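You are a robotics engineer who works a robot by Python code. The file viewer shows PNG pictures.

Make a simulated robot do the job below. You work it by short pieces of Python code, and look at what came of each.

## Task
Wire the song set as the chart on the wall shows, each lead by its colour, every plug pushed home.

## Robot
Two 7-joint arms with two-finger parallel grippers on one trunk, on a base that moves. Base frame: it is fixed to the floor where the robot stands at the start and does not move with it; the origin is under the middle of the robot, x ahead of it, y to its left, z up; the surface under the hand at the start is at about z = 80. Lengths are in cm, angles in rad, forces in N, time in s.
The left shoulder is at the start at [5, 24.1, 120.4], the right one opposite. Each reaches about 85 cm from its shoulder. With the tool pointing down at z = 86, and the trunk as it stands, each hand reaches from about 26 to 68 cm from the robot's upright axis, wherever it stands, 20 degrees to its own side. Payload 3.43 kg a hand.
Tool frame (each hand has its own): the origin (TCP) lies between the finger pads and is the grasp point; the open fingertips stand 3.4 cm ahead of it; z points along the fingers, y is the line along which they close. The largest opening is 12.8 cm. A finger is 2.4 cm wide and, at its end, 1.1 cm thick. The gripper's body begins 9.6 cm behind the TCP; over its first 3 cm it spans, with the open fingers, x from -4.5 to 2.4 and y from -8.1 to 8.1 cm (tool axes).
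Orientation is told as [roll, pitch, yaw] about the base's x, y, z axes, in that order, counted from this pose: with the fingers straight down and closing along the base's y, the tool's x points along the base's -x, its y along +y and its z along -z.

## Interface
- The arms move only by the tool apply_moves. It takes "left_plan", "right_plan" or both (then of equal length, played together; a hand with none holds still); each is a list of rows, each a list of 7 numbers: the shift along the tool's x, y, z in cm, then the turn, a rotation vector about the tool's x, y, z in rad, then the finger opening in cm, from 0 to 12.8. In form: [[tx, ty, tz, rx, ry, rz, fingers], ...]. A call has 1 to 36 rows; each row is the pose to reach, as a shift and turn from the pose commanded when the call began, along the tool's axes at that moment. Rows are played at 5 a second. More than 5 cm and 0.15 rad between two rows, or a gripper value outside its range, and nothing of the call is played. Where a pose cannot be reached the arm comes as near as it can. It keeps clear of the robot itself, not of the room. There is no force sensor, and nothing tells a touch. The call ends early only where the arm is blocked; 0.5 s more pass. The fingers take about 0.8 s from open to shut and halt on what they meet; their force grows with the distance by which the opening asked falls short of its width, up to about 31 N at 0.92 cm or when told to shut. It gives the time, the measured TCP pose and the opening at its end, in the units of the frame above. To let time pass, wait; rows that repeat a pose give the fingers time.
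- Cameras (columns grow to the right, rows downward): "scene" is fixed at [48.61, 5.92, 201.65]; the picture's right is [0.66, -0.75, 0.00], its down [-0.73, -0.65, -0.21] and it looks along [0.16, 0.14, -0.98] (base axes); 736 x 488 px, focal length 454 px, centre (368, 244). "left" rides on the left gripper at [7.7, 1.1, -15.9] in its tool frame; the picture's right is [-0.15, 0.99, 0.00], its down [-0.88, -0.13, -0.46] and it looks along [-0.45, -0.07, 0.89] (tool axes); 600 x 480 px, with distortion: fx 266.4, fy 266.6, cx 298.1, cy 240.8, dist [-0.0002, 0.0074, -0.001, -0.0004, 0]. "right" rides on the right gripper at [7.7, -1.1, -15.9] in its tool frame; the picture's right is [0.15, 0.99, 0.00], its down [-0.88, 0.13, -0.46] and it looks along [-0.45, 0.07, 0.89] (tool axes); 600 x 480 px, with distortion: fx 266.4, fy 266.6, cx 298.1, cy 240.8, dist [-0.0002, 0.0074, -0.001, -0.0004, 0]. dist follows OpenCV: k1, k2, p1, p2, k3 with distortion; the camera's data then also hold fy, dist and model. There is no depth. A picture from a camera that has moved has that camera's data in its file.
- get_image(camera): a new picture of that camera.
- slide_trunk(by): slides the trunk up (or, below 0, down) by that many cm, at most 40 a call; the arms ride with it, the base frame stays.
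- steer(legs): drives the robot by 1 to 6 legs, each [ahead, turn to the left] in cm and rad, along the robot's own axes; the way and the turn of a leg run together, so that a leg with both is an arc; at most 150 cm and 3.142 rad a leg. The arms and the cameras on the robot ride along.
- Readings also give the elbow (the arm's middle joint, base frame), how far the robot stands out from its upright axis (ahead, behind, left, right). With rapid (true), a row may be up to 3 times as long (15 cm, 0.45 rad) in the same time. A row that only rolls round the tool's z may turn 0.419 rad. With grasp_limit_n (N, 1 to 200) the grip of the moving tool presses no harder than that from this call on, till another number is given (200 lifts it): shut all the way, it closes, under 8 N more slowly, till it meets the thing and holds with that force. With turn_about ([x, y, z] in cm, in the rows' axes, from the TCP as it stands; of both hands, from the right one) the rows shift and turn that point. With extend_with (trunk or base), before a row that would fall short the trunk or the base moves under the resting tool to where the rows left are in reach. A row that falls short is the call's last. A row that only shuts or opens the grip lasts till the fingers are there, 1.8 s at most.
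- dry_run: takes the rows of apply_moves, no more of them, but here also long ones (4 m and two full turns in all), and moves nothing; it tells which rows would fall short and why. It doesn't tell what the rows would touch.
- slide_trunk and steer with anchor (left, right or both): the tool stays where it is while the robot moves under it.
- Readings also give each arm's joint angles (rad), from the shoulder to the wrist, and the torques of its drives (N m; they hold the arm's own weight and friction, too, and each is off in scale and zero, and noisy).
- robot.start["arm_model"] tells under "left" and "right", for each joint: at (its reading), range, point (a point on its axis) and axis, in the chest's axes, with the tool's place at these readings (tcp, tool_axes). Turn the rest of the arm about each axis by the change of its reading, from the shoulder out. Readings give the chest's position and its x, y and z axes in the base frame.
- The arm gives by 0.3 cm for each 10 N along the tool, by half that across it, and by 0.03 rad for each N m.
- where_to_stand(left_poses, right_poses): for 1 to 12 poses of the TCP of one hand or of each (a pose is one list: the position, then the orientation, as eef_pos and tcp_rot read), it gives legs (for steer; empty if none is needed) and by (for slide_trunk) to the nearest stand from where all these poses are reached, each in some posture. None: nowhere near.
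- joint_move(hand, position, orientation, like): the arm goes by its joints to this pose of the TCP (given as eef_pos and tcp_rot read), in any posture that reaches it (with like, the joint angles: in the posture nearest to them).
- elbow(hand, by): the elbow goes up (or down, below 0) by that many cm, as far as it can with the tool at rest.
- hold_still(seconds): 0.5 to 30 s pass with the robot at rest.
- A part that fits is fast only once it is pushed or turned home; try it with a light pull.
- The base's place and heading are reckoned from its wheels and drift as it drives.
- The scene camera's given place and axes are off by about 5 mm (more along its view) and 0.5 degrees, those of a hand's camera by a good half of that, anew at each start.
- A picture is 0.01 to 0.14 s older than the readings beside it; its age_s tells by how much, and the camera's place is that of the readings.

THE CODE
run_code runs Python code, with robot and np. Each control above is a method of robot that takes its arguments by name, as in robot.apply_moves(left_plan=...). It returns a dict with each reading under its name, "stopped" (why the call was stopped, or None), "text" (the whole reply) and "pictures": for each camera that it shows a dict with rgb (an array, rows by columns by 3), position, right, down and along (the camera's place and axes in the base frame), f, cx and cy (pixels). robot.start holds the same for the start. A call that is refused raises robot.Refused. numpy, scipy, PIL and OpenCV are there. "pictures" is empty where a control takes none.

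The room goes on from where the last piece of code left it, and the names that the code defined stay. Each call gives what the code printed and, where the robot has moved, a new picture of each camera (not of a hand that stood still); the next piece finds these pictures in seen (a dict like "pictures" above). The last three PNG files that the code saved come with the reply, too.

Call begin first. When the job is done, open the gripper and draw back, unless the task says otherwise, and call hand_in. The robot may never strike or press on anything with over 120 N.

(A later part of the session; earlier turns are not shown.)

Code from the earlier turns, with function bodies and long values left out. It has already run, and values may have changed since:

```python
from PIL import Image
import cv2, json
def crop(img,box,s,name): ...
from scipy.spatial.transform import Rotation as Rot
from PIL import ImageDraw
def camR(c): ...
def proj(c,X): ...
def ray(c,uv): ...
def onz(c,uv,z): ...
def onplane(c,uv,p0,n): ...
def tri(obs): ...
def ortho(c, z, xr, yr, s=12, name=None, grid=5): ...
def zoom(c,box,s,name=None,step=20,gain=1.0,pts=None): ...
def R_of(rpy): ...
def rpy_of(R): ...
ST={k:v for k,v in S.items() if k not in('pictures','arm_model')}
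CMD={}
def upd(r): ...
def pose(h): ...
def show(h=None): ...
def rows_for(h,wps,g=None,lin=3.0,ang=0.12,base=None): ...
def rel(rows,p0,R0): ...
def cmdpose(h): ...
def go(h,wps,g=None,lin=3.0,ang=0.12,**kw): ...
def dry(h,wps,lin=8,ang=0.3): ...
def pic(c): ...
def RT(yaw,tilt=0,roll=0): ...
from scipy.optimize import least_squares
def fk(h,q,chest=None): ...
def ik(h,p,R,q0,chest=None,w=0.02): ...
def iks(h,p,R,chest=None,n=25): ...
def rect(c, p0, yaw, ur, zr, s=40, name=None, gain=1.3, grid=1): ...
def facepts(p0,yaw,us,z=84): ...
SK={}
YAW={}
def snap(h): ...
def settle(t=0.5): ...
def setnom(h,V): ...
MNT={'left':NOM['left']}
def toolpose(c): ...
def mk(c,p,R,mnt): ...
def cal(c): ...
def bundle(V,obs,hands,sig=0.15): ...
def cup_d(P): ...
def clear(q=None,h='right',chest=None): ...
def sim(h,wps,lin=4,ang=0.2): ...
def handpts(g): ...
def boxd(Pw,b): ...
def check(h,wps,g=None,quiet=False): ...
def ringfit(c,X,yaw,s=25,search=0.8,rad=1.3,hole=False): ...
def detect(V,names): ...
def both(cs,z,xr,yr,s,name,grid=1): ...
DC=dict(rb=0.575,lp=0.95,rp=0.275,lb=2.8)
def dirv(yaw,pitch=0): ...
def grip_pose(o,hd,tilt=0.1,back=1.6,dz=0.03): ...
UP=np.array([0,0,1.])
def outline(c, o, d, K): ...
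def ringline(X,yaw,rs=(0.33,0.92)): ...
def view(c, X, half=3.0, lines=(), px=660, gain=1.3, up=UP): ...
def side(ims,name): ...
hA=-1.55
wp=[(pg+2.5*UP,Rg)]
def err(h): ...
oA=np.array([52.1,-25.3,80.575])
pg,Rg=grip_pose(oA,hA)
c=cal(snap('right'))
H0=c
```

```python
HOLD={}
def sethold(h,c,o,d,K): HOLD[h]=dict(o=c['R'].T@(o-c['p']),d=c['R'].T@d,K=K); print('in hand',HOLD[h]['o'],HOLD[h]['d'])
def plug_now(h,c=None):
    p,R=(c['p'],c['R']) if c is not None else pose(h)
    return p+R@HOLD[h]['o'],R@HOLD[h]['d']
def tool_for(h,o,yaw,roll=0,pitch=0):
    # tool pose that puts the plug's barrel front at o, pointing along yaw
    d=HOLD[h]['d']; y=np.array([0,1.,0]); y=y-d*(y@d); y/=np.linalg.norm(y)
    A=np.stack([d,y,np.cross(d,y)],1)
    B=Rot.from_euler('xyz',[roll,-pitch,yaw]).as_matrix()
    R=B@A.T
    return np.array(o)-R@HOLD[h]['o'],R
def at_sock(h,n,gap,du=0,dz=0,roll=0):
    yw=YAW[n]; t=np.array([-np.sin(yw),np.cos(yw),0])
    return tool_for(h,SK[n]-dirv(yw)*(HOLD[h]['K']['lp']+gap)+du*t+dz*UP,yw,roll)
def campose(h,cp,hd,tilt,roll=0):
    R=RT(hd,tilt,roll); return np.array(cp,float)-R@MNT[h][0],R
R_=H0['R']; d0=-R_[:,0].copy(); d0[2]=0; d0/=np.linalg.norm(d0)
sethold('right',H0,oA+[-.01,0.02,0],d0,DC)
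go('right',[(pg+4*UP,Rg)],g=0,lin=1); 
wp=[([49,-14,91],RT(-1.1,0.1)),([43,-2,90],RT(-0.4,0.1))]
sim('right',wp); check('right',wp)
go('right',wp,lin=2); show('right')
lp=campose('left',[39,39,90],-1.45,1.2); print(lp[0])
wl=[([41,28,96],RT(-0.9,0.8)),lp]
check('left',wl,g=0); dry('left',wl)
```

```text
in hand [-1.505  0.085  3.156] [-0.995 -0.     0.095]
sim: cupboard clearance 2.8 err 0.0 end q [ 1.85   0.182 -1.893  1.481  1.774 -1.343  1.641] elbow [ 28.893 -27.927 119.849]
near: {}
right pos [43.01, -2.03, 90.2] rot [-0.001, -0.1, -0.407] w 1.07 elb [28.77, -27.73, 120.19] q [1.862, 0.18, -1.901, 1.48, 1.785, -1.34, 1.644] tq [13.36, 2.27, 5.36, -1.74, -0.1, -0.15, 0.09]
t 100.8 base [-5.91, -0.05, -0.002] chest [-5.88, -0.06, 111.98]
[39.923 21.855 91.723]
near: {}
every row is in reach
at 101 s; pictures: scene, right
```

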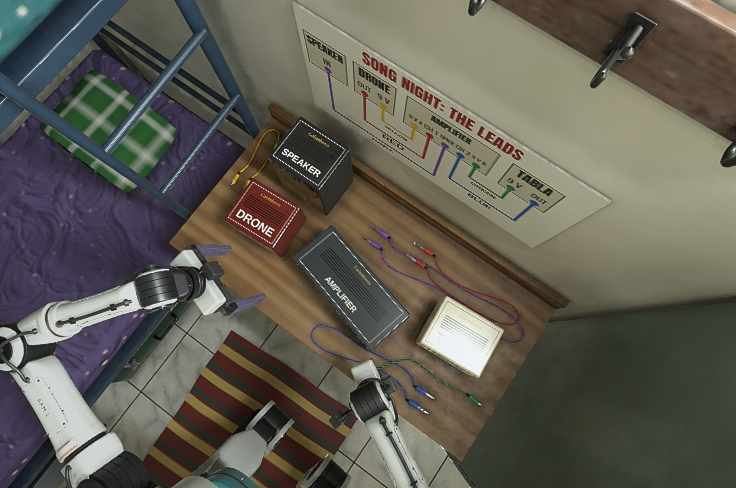

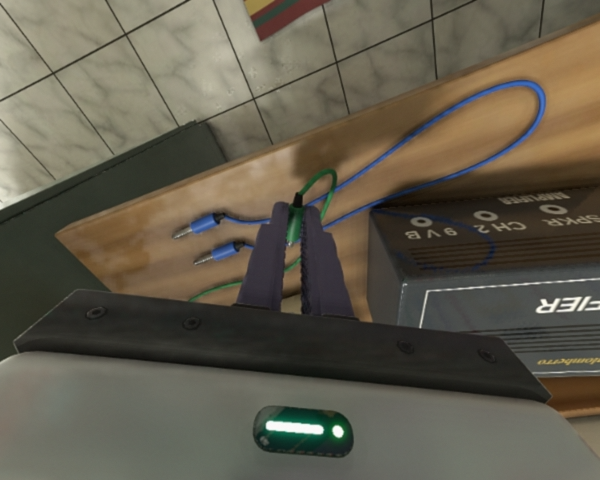

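```python
def look(h,n,name='a.png',half=3.0,lines=True):
    o='left' if h=='right' else 'right'
    c1=cal(snap(h)); c2=cal(snap(o))
    po,pd=plug_now(h,c1); K=HOLD[h]['K']; tip=po+K['lp']*pd
    yw=YAW[n]; t=np.array([-np.sin(yw),np.cos(yw),0]); e=tip-SK[n]
    print('tip rel socket: depth %.2f left %.2f up %.2f'%(e@dirv(yw),e@t,e[2]),'dir yaw err %.3f pitch %.3f'%(np.arctan2(pd[1],pd[0])-yw,pd[2]))
    X=(po+SK[n])/2
    A=[view(c,X,half,(outline(c,po,pd,K)+ringline(SK[n],yw)) if lines else (),px=600) for c in(c1,c2)]
    B=[view(c,X,half,px=600) for c in(c1,c2)]
    im=Image.new('RGB',(1200,1200))
    for i in range(2): im.paste(A[i],(600*i,0)); im.paste(B[i],(600*i,600))
    im.save(name); return c1,c2
wp=[at_sock('right','9VB',2.0)]
check('right',wp); go('right',wp,lin=1.5)
go('left',wl,g=0); settle(); show(); err('right')
c1,c2=look('right','9VB')
```

```text
near: {'amp': (2.53, [43.1, 3.4, 88.5])}
left pos [39.69, 21.81, 91.75] rot [0.002, -1.207, -1.449] w 0.0 elb [9.97, 52.96, 110.28] q [1.429, 1.262, -1.775, 1.648, 2.848, -0.974, -1.737] tq [9.57, 2.32, 6.27, 0.96, 0.67, -0.16, 0.01]
right pos [43.25, 8.83, 87.12] rot [0.001, -0.102, -0.149] w 1.07 elb [28.87, -17.92, 116.53] q [1.738, -0.14, -1.871, 1.145, 1.761, -1.33, 1.398] tq [14.01, 2.2, 4.59, -1.89, -0.17, -0.17, 0.06]
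t 106.4 base [-5.91, -0.05, -0.002] chest [-5.98, 0.07, 112.01]
right pos err [ 0.069 -0.049  0.193] rot err [ 0.    -0.007 -0.011] w 1.07 tq [14.01, 2.2, 4.59, -1.89, -0.17, -0.17, 0.06]
tip rel socket: depth -1.83 left -0.11 up 0.16 dir yaw err -0.012 pitch 0.005
at 106 s; pictures: scene, right, left, a.png
```

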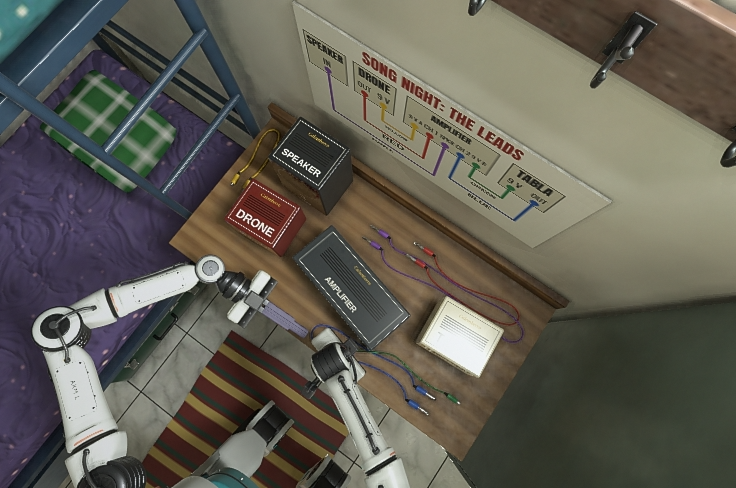

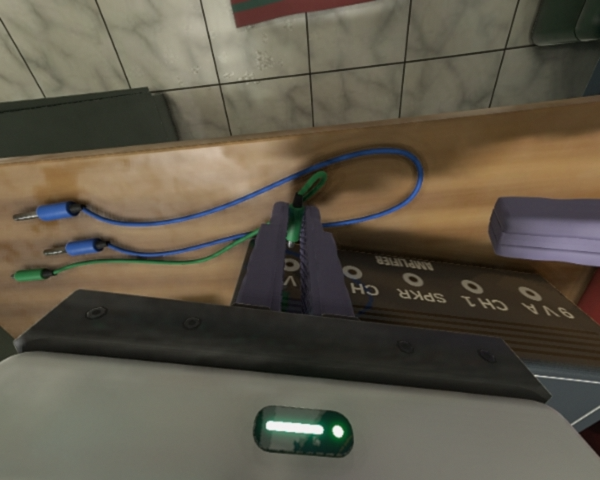

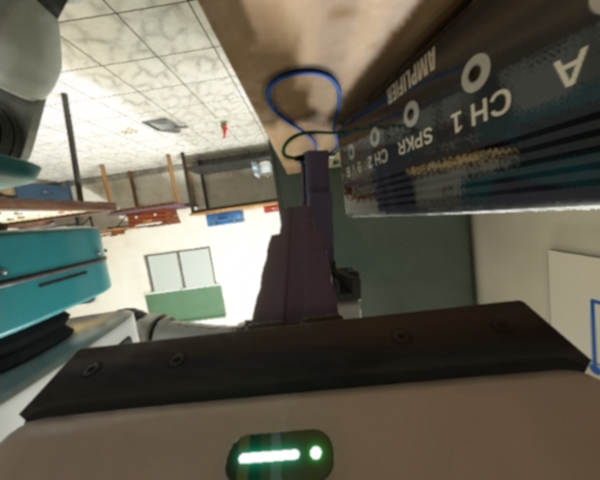

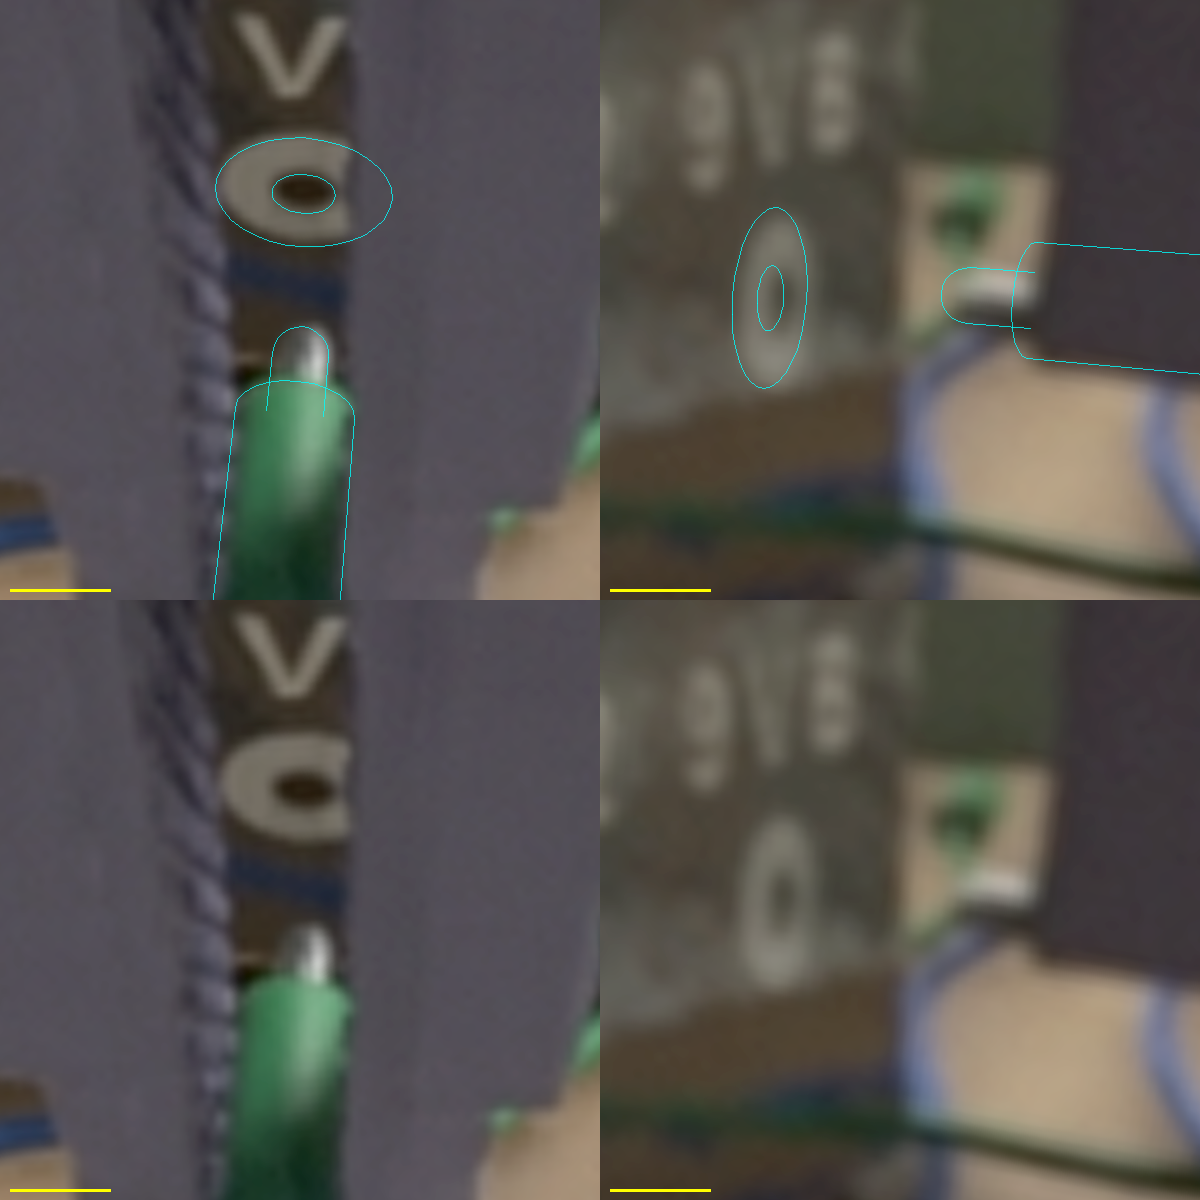

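```python
def relsock(h,n,c=None):
    c=c or cal(snap(h)); po,pd=plug_now(h,c); tip=po+HOLD[h]['K']['lp']*pd
    yw=YAW[n]; t=np.array([-np.sin(yw),np.cos(yw),0]); e=tip-SK[n]
    return np.array([e@dirv(yw),e@t,e[2]]),np.array([(np.arctan2(pd[1],pd[0])-yw),pd[2]])
def sockR(n): return Rot.from_euler('z',YAW[n]).as_matrix()
def nudge(h,n,v,lin=0.3,**kw):
    p,R=CMD[h]; return go(h,[(p+sockR(n)@np.array(v,float),R)],lin=lin,**kw)
def servo(h,n,gap,du=0,dz=0,it=5,tol=0.05):
    for i in range(it):
        e,a=relsock(h,n); print('servo',e,a)
        d=np.array([-gap,du,dz])-e
        if abs(d[0])<0.12 and np.abs(d[1:]).max()<tol: break
        d[1:]*=0.8
        nudge(h,n,d,lin=0.5); settle()
    return e
servo('right','9VB',0.3)
c1,c2=look('right','9VB'); err('right')
```

```text
servo [-1.835 -0.113  0.159] [-0.012  0.005]
servo [-0.366  0.151  0.003] [-0.002  0.004]
servo [-0.302  0.014  0.079] [-0.003  0.004]
servo [-0.312  0.018  0.079] [-0.003  0.004]
servo [-0.312 -0.16  -0.169] [-0.002  0.003]
tip rel socket: depth -0.30 left 0.00 up 0.10 dir yaw err -0.003 pitch 0.004
right pos err [0.068 0.012 0.155] rot err [ 0.    -0.004 -0.001] w 1.06 tq [14.16, 1.87, 4.22, -2.16, -0.22, -0.19, 0.04]
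at 112 s; pictures: scene, right, a.png
```

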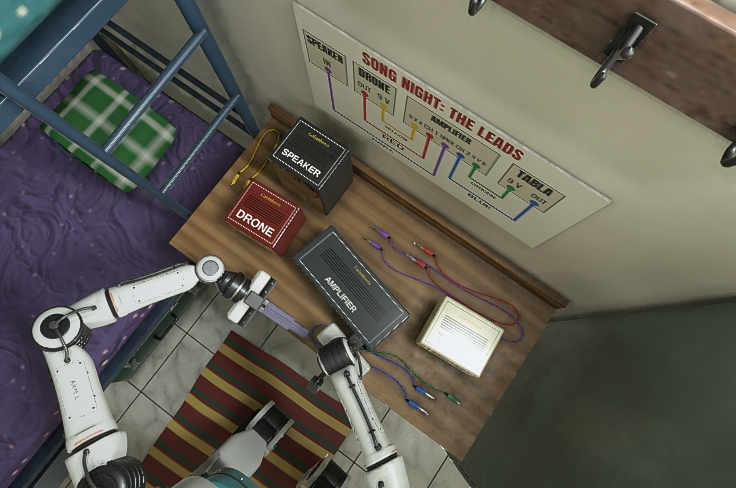

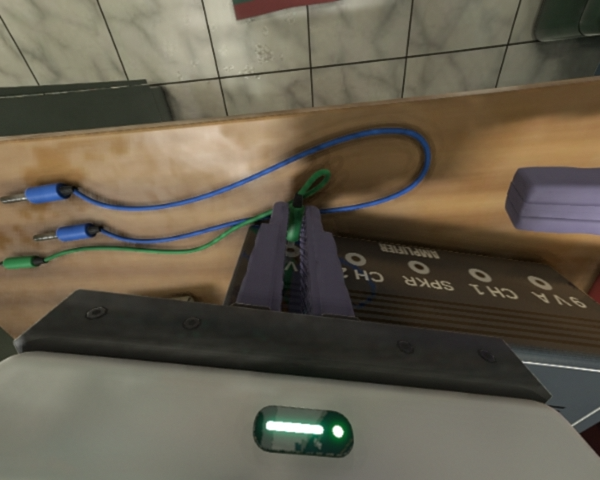

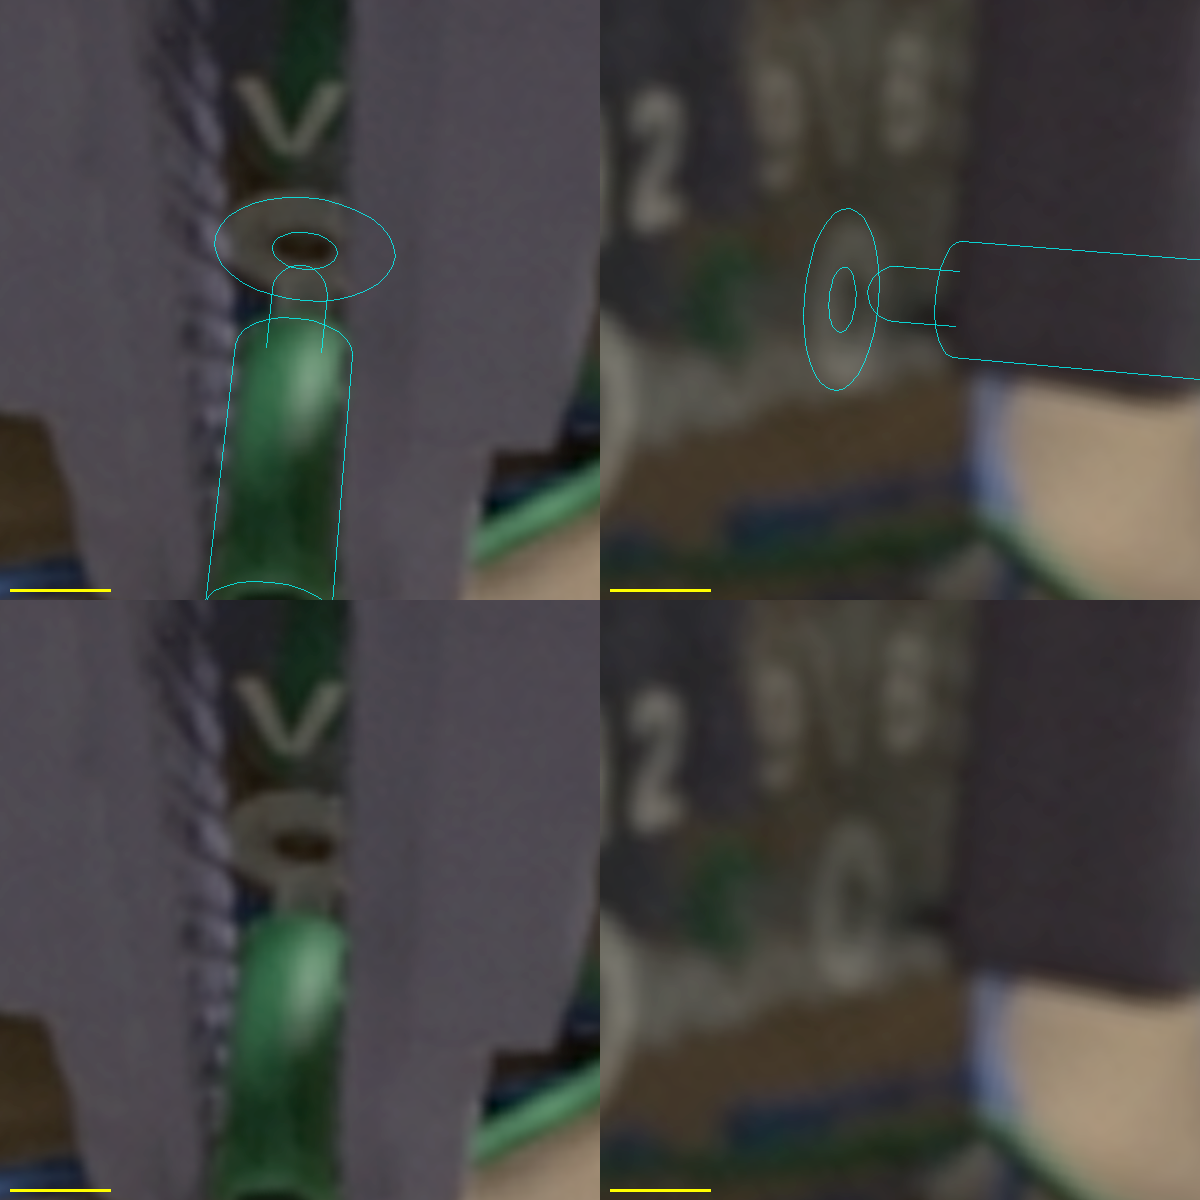

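```python
GROUP={'amp':['9VA','CH1','SPKR','CH2','9VB'],'drone':['dOUT','d9V'],'tabla':['t9V','tOUT'],'spk':['sIN']}
USED=set()
def boxof(n): return [k for k in GROUP if n in GROUP[k]][0]
def refine(c,names,sp=0.1,quiet=True):
    ob=[]
    for n in names:
        if n in USED or n not in SK: continue
        f=ringfit(c,SK[n],YAW[n],hole=n[0]=='t',search=0.5)
        if f and f['q']<0.075 and f['m']>0.92: ob.append((n,f['uv']))
    if not ob: return c,0
    def g(x): return mk(c,c['p']+x[:3],c['R']@Rot.from_rotvec(x[3:]).as_matrix(),MNT[c['hand']])
    def f(x):
        cc=g(x); return np.r_[np.ravel([(proj(cc,SK[n])-uv)/0.15 for n,uv in ob]),x/([sp]*3+[.0012]*3)]
    s=least_squares(f,np.zeros(6))
    if not quiet: print([o[0] for o in ob],s.x,s.fun[:-6]*.15)
    cc=g(s.x); cc['shift']=s.x[:3]
    return cc,len(ob)
def force(h,tq0,tq=None):
    q=ST[h+'_joint angles']; p,R,pts,ax=fk(h,q); X=p+R@np.array([0,0,3.0])
    J=np.cross(ax,(X-pts)/100); w=1/np.array([.6,.6,.4,.4,.15,.15,.15])
    d=np.array(ST[h+'_joint torques'] if tq is None else tq)-tq0
    return np.linalg.lstsq(J*w[:,None],d*w,rcond=None)[0]
def state(h,n,tq0=None,sp=0.1):
    c=cal(snap(h)); cr,k=refine(c,[m for m in GROUP[boxof(n)] if m!=n],sp)
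    e,a=relsock(h,n,c); er,_=relsock(h,n,cr)
    pc,Rc=CMD[h]; ec,_=relsock(h,n,dict(p=pc,R=Rc))
    s='cmd %s read %s vis(%d) %s ang %s w %.2f'%(ec.round(2),e.round(2),k,er.round(2),a,ST[h+'_gripper_width'])
    if tq0 is not None: s+=' F %s'%(sockR(n).T@force(h,tq0)).round(1)
    print(s); return er,e,ec
def tqmean(h,k=3):
    T=[]
    for i in range(k): settle(); T.append(ST[h+'_joint torques'])
    return np.mean(T,0)
for i in range(4):
    settle(); state('right','9VB')
```

```text
cmd [-0.37  0.07 -0.12] read [-0.3  0.   0.1] vis(4) [-0.34 -0.    0.01] ang [-0.003  0.004] w 1.06
cmd [-0.37  0.07 -0.12] read [-0.3  0.   0.1] vis(4) [-0.33 -0.01  0.01] ang [-0.003  0.004] w 1.06
cmd [-0.37  0.07 -0.12] read [-0.3  0.   0.1] vis(4) [-0.33 -0.01  0.01] ang [-0.003  0.004] w 1.06
cmd [-0.37  0.07 -0.12] read [-0.3  0.   0.1] vis(4) [-0.33 -0.01  0.01] ang [-0.003  0.004] w 1.06
at 114 s; pictures: scene
```

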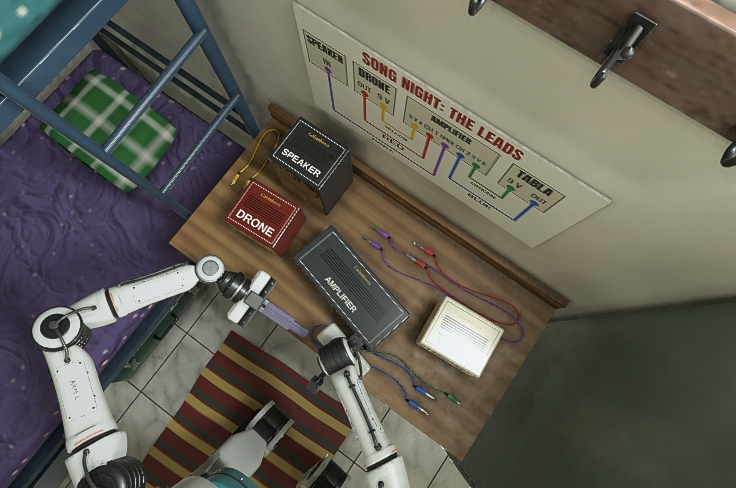

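```python
tq0=tqmean('right')
for i in range(5):
    nudge('right','9VB',[0.25,0,0],lin=0.13); settle(); er,e,ec=state('right','9VB',tq0)
    if ec[0]-er[0]>0.5: break
c1,c2=look('right','9VB')
```

```text
cmd [-0.12  0.07 -0.12] read [-0.09 -0.03  0.02] vis(4) [-0.08  0.01  0.01] ang [-0.002  0.004] w 1.06 F [ 0.1 -0.2  0.2]
cmd [ 0.13  0.07 -0.12] read [0.04 0.07 0.15] vis(4) [0.11 0.04 0.08] ang [-0.002  0.003] w 1.06 F [1.9 0.4 0.3]
cmd [ 0.38  0.07 -0.12] read [0.27 0.02 0.1 ] vis(4) [0.23 0.04 0.09] ang [-0.002  0.001] w 1.06 F [ 3.2 -0.4  0.4]
cmd [ 0.63  0.07 -0.12] read [ 0.33 -0.03  0.15] vis(4) [0.36 0.03 0.1 ] ang [-0.004 -0.   ] w 1.06 F [ 5.   1.5 -1.3]
cmd [ 0.88  0.07 -0.12] read [0.45 0.1  0.08] vis(4) [0.48 0.04 0.08] ang [-0.001 -0.004] w 1.06 F [ 7.7  1.3 -2.1]
tip rel socket: depth 0.45 left 0.10 up 0.08 dir yaw err -0.001 pitch -0.004
at 121 s; pictures: scene, right, a.png
```

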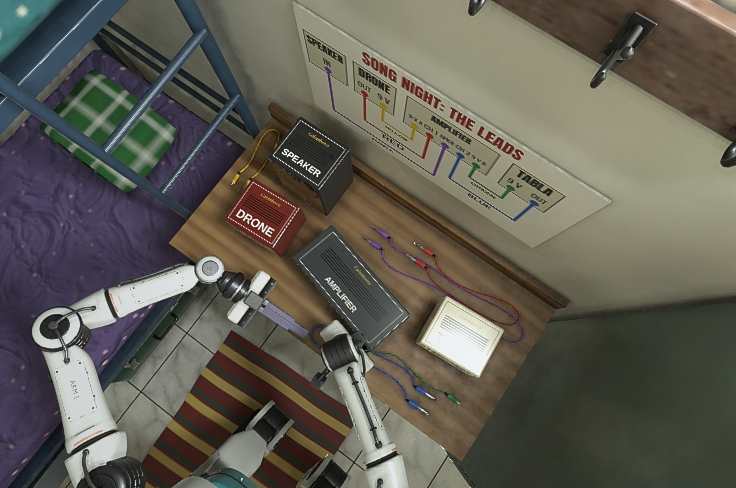

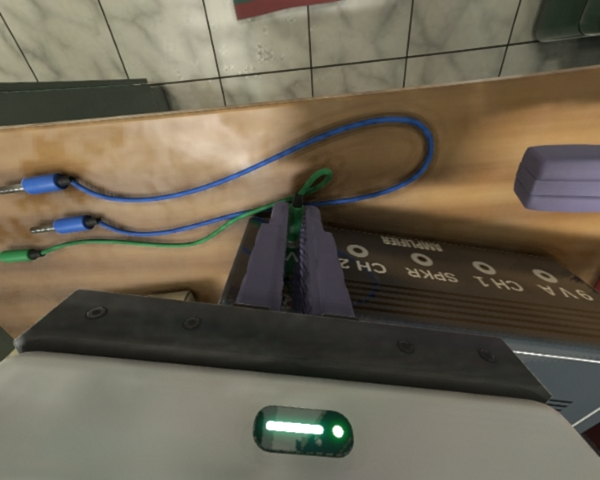

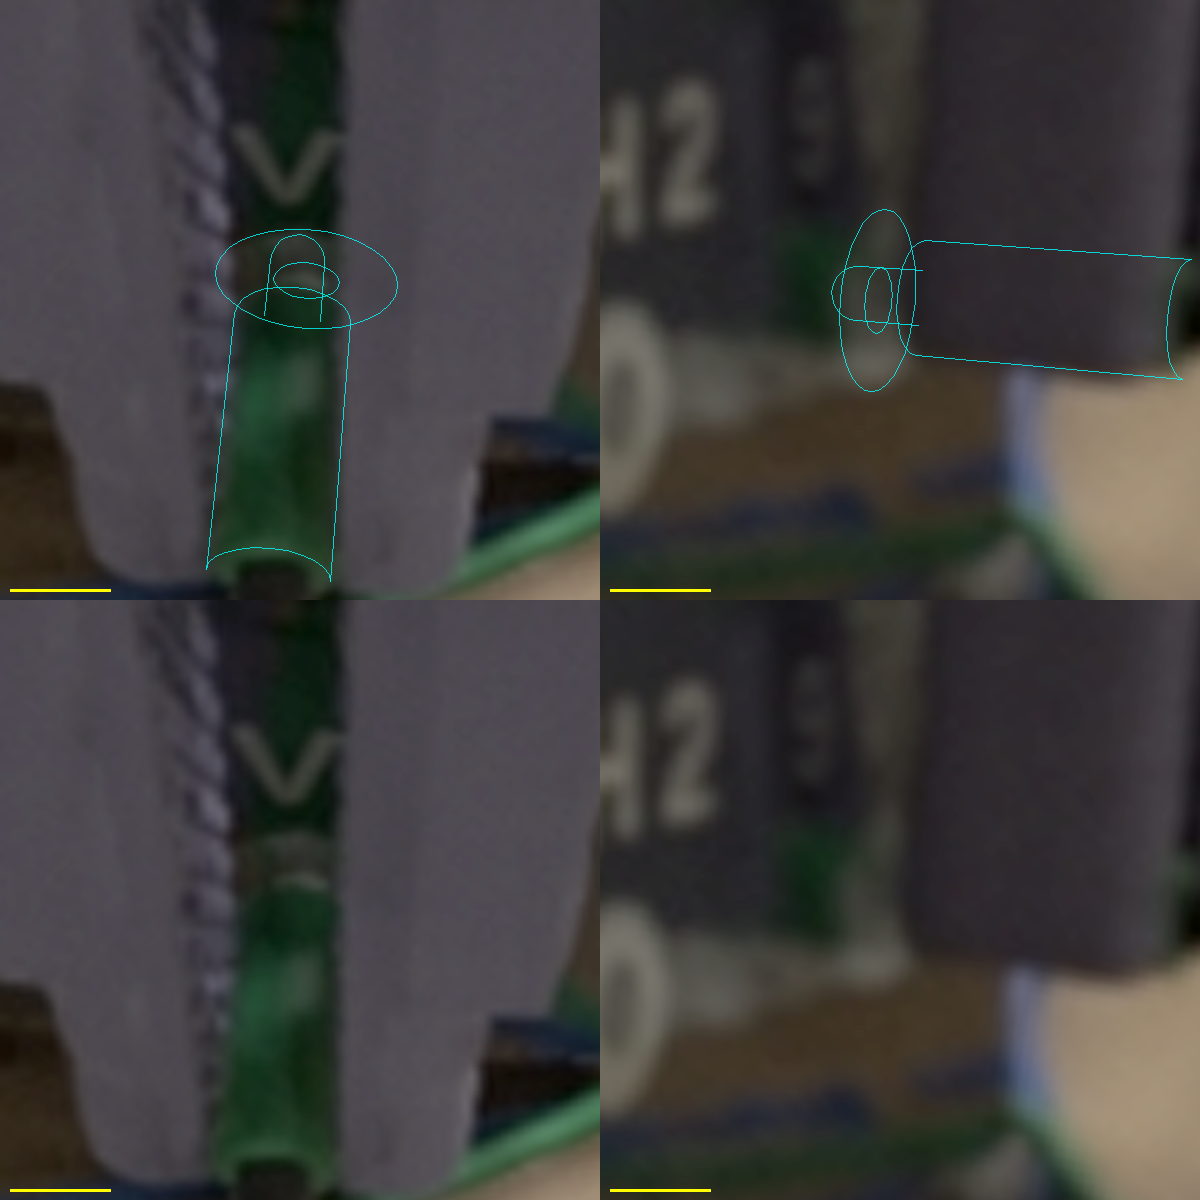

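```python
for i in range(6):
    nudge('right','9VB',[0.2,0,0],lin=0.1); settle(); er,e,ec=state('right','9VB',tq0)
    if ec[0]-er[0]>0.9 or e[0]>1.15: break
c1,c2=look('right','9VB')
```

```text
cmd [ 1.08  0.07 -0.12] read [ 0.84 -0.02  0.08] vis(3) [0.82 0.03 0.1 ] ang [-0.003 -0.004] w 1.06 F [5.8 0.8 0.3]
cmd [ 1.28  0.07 -0.12] read [0.9  0.04 0.17] vis(3) [0.88 0.03 0.09] ang [-0.002 -0.006] w 1.06 F [ 7.6  1.1 -0.1]
cmd [ 1.48  0.07 -0.12] read [0.89 0.03 0.11] vis(3) [0.89 0.04 0.08] ang [-0.001 -0.011] w 1.07 F [10.5  2.2 -0.5]
cmd [ 1.68  0.07 -0.12] read [0.88 0.03 0.1 ] vis(3) [0.9  0.04 0.08] ang [ 0.001 -0.013] w 1.07 F [14.2  2.5 -3.3]
cmd [ 1.88  0.07 -0.12] read [ 1.06 -0.02  0.09] vis(3) [0.93 0.05 0.05] ang [-0.002 -0.018] w 1.07 F [16.9  4.3 -3.7]
tip rel socket: depth 1.06 left -0.02 up 0.09 dir yaw err -0.002 pitch -0.018
at 126 s; pictures: scene, right, a.png
```

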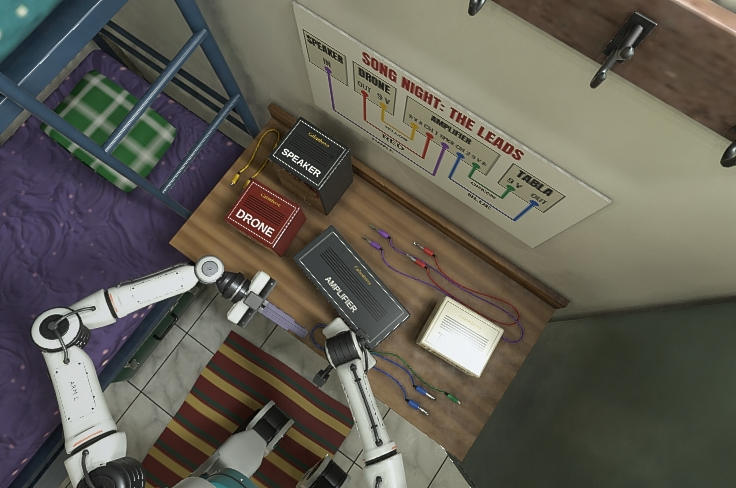

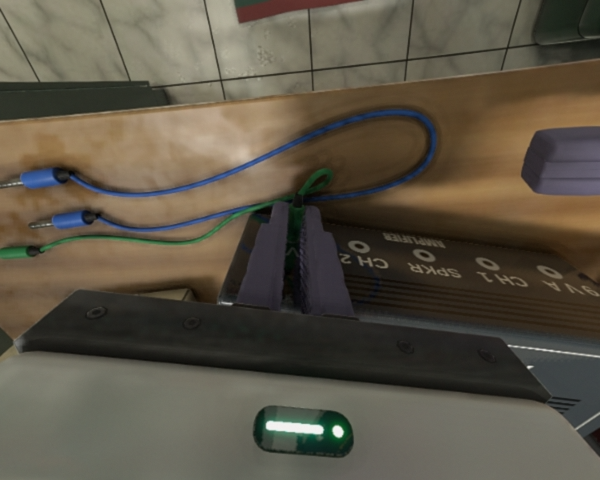

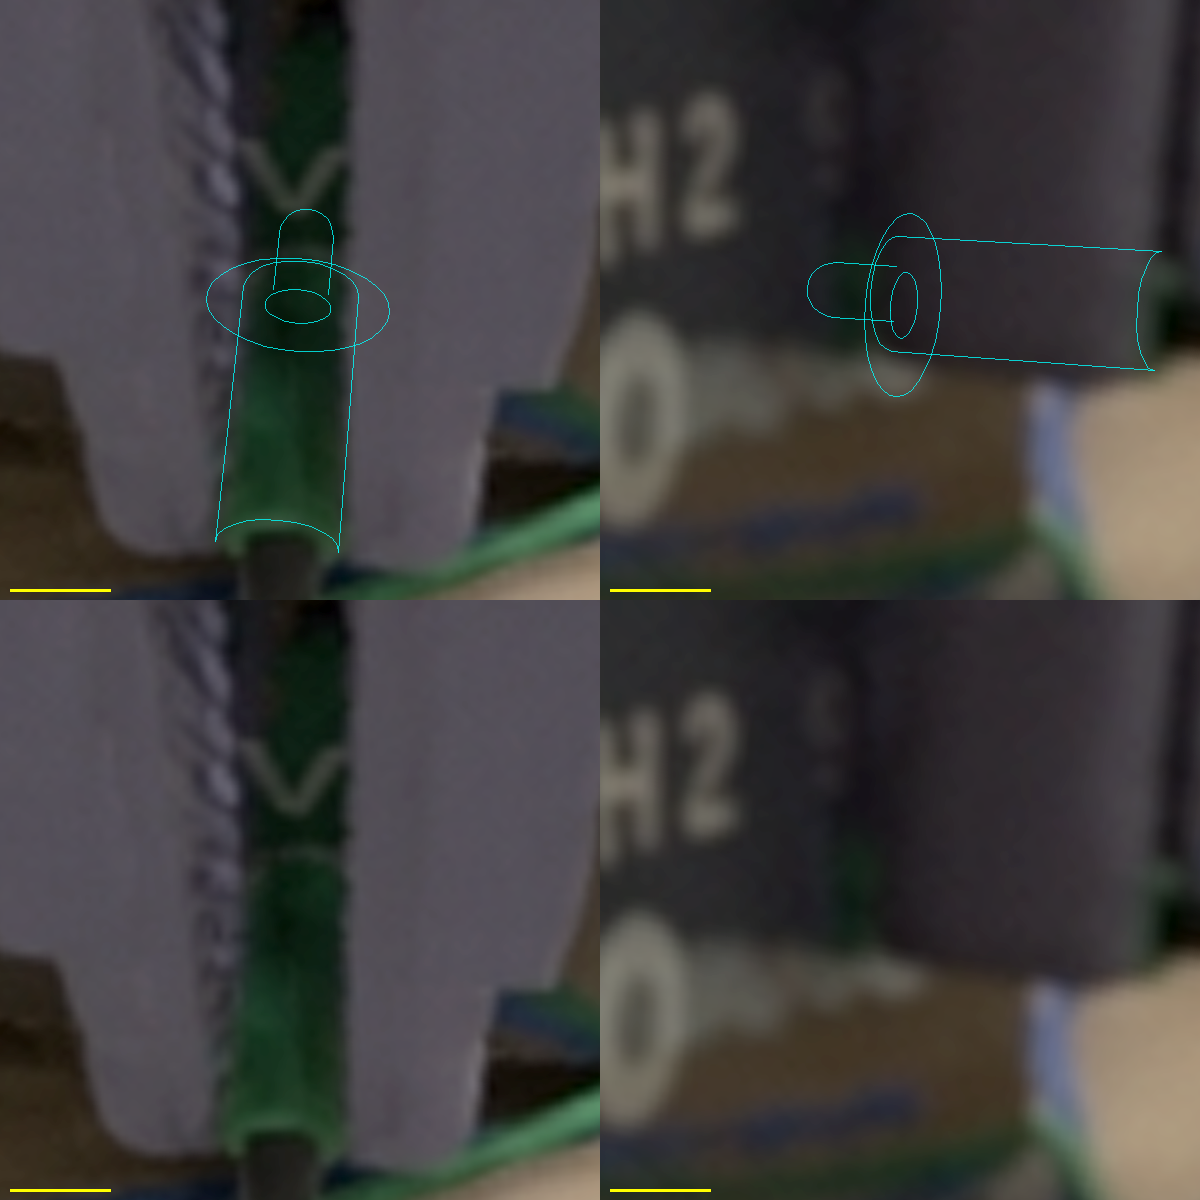

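```python
nudge('right','9VB',[-0.9,0,0.08],lin=0.2); settle(); state('right','9VB',tq0)
nudge('right','9VB',[-0.2,0,0],lin=0.1); settle(); state('right','9VB',tq0)
nudge('right','9VB',[0.35,0,0],lin=0.1); settle(); state('right','9VB',tq0)
p,R=CMD['right']; go('right',[(p,R)],g=2.6); settle()
go('right',[(p-0.6*dirv(YAW['9VB'])+0.8*UP,R),(p-0.8*dirv(YAW['9VB'])+4*UP,R)],lin=1); settle()
USED.add('9VB')
def inspect(n,K,hs=('right','left'),name='a.png',half=3):
    cs=[cal(snap(h)) for h in hs]; cs=[refine(c,GROUP[boxof(n)],0.2)[0] for c in cs]
    L=lambda c:outline(c,SK[n],dirv(YAW[n]),K)[:-1]+ringline(SK[n],YAW[n],(0.92,))
    X=SK[n]-1.2*dirv(YAW[n])
    im=Image.new('RGB',(600*len(cs),1200))
    for i,c in enumerate(cs):
        im.paste(view(c,X,half,L(c),600,1.5),(600*i,0)); im.paste(view(c,X,half,(),600,1.5),(600*i,600))
    im.save(name); return cs
cs=inspect('9VB',DC)
```

```text
cmd [ 0.98  0.07 -0.04] read [ 1.09 -0.08  0.07] vis(3) [0.96 0.06 0.04] ang [0.    0.001] w 1.07 F [ 1.9 -1.7  3. ]
cmd [ 0.78  0.07 -0.04] read [0.99 0.01 0.12] vis(4) [0.95 0.06 0.04] ang [-0.002  0.007] w 1.07 F [-1.7 -1.5  2.9]
cmd [ 1.13  0.07 -0.04] read [ 1.02 -0.01  0.11] vis(3) [0.95 0.05 0.05] ang [-0.001 -0.003] w 1.07 F [ 3.9 -1.3  2.1]
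at 134 s; pictures: scene, right, a.png
```

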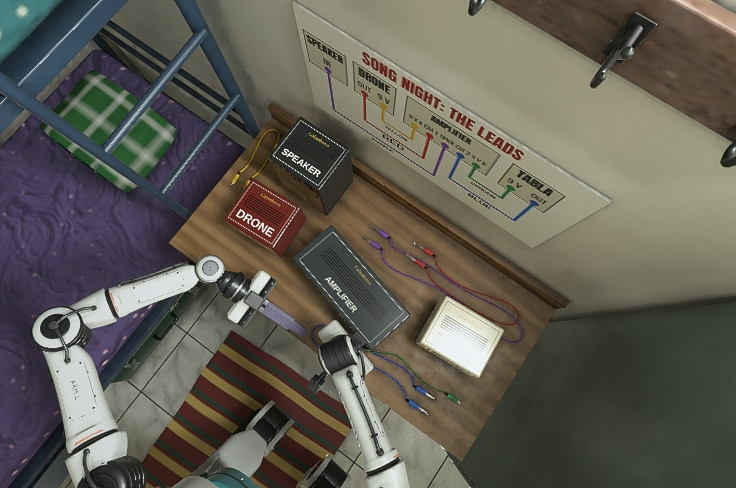

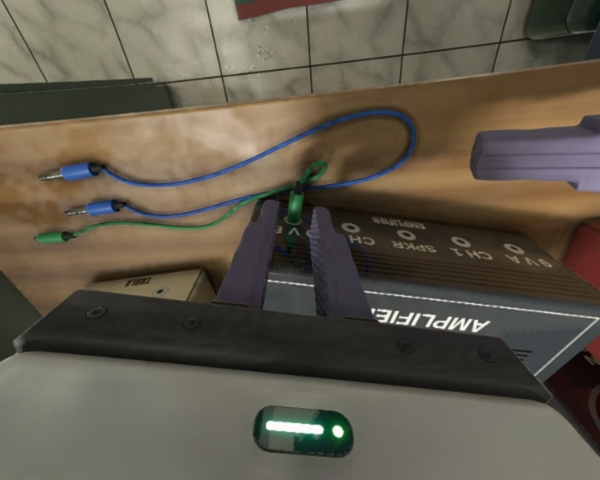

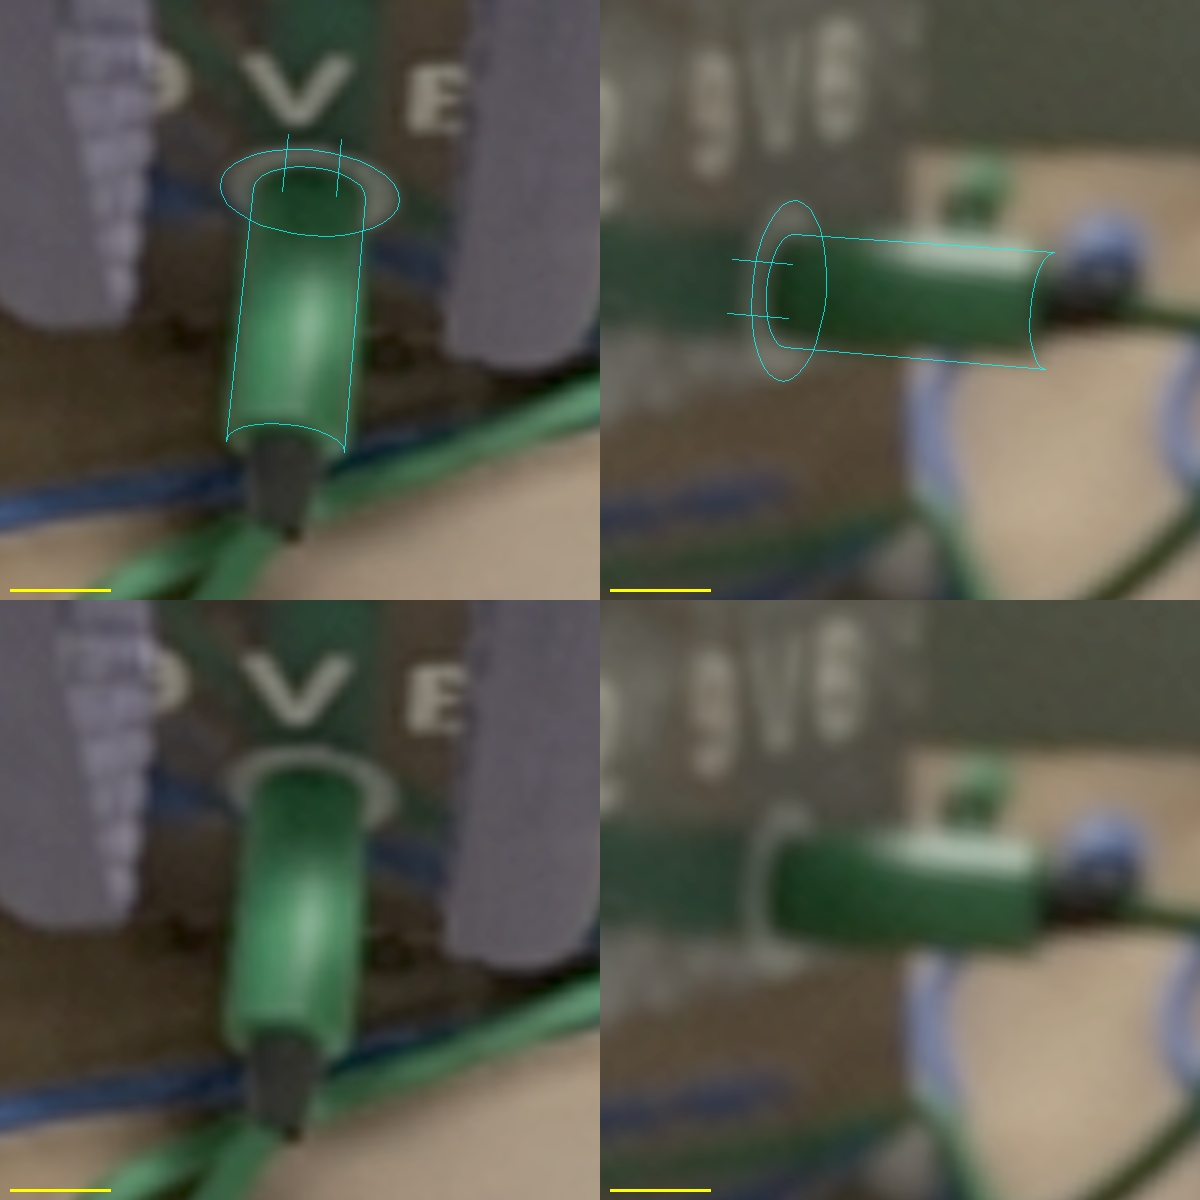

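```python
c=cs[0]; print(onz(c,(52,237),80.6))
wp=[([43,2,92],RT(-0.3,0.1)),([48,-10,91],RT(-1.0,0.1)),([50,-17,88],RT(-1.4,0.1))]
sim('right',wp); 
if check('right',wp,g=6)>1.5:
    go('right',wp,g=6); settle(); show('right'); print(clear())
    c=cal(snap('right')); ortho(c,80.575,(44,58),(-24,-8),70,'a.png',1)
```

```text
[ 52.234 -19.056  80.6  ]
sim: cupboard clearance 4.2 err 0.0 end q [ 1.821  0.387 -2.016  1.279  1.82  -1.375  2.214] elbow [ 27.835 -34.215 118.431]
near: {'amp': (0.9, [43.6, 0.7, 91.9])}
at 134 s; pictures: none, as the robot has not moved
```

```python
wp=[([42.5,8,92],RT(-0.14,0.1),2.6),([42,-4,92],RT(-0.3,0.1),2.6),([48,-11,91],RT(-1.0,0.1),5),([50,-17,88],RT(-1.4,0.1),6)]
sim('right',wp); 
if check('right',wp)>1.5:
    go('right',wp); settle(); show('right'); print(clear())
    c=cal(snap('right')); ortho(c,80.575,(44,58),(-24,-8),70,'a.png',1)
```

```text
sim: cupboard clearance 4.2 err 0.0 end q [ 1.819  0.388 -2.011  1.279  1.817 -1.377  2.215] elbow [ 27.839 -34.243 118.366]
near: {'amp': (1.86, [44.5, 8.4, 91.3])}
right pos [49.8, -17.14, 88.36] rot [0.001, -0.102, -1.4] w 5.93 elb [27.64, -34.25, 118.52] q [1.833, 0.389, -2.028, 1.288, 1.827, -1.37, 2.218] tq [15.1, 0.53, 4.46, -2.22, -0.13, -0.3, 0.07]
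t 138.4 base [-5.91, -0.05, -0.002] chest [-5.98, 0.08, 112.03]
4.4
at 138 s; pictures: scene, right, a.png
```

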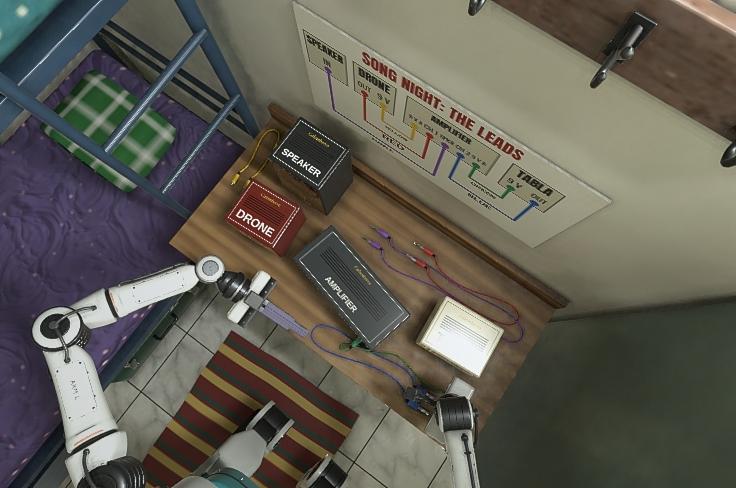

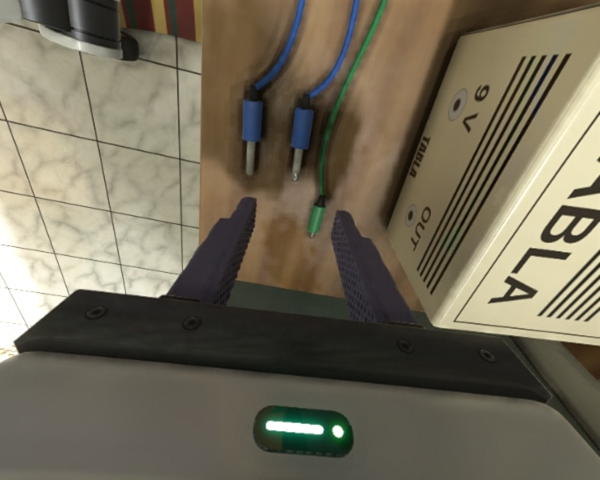

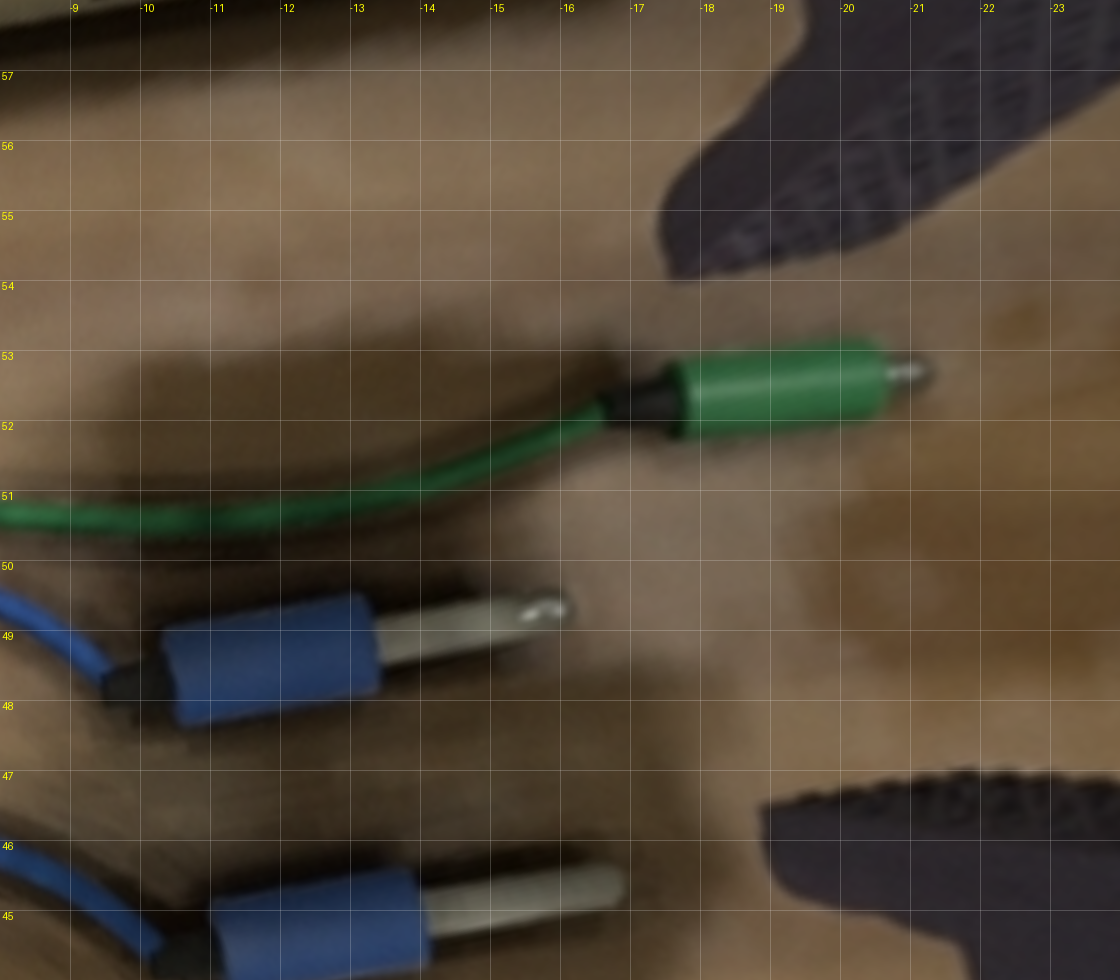

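```python
def pick(h,o,hd,K,tilt=0.1,g=None,back=1.6,name='a.png',hover=2.5,dz=0.0):
    o=np.array([o[0],o[1],80+K['rb']]); g=g or 2*K['rb']+1.45
    pg,Rg=grip_pose(o,hd,tilt,back,dz)
    wp=[(pg+hover*UP,Rg)]
    go(h,wp,g=g,lin=1.5); 
    if h=='right': print('cup',clear())
    go(h,[(pg+0.7*UP,Rg)],g=g,lin=0.7); settle()
    c=cal(snap(h)); e=c['p']-CMD[h][0]; print('err',e)
    pg2=pg-np.clip(e,-.25,.25)*[0.7,0.7,0.5]
    r=go(h,[(pg2,Rg)],g=g,lin=0.25); settle()
    r=go(h,[(pg2,Rg)],g=0); settle()
    c=cal(snap(h)); print('grip off',c['p']-pg,'w',ST[h+'_gripper_width'])
    d=-c['R'][:,0].copy(); d[2]=0; d/=np.linalg.norm(d)
    ot=c['R'].T@(o-c['p']); y=c['R'][:,1]; o=o+y*(YB[h]-ot[1]); o[2]=80+K['rb']
    sethold(h,c,o,d,K)
    side([view(c,o-0.5*d,3.5,outline(c,o,d,K)),view(c,o-0.5*d,3.5)],name)
    return c
YB={'right':0.085,'left':0.0}
H1=pick('right',[52.6,-20.39],-1.46,DC)
```

```text
cup 3.9
err [-0.041 -0.059  0.121]
grip off [-0.143 -0.064  0.159] w 1.05
in hand [-1.58   0.085  3.256] [-0.995  0.     0.097]
at 144 s; pictures: scene, right, a.png
```

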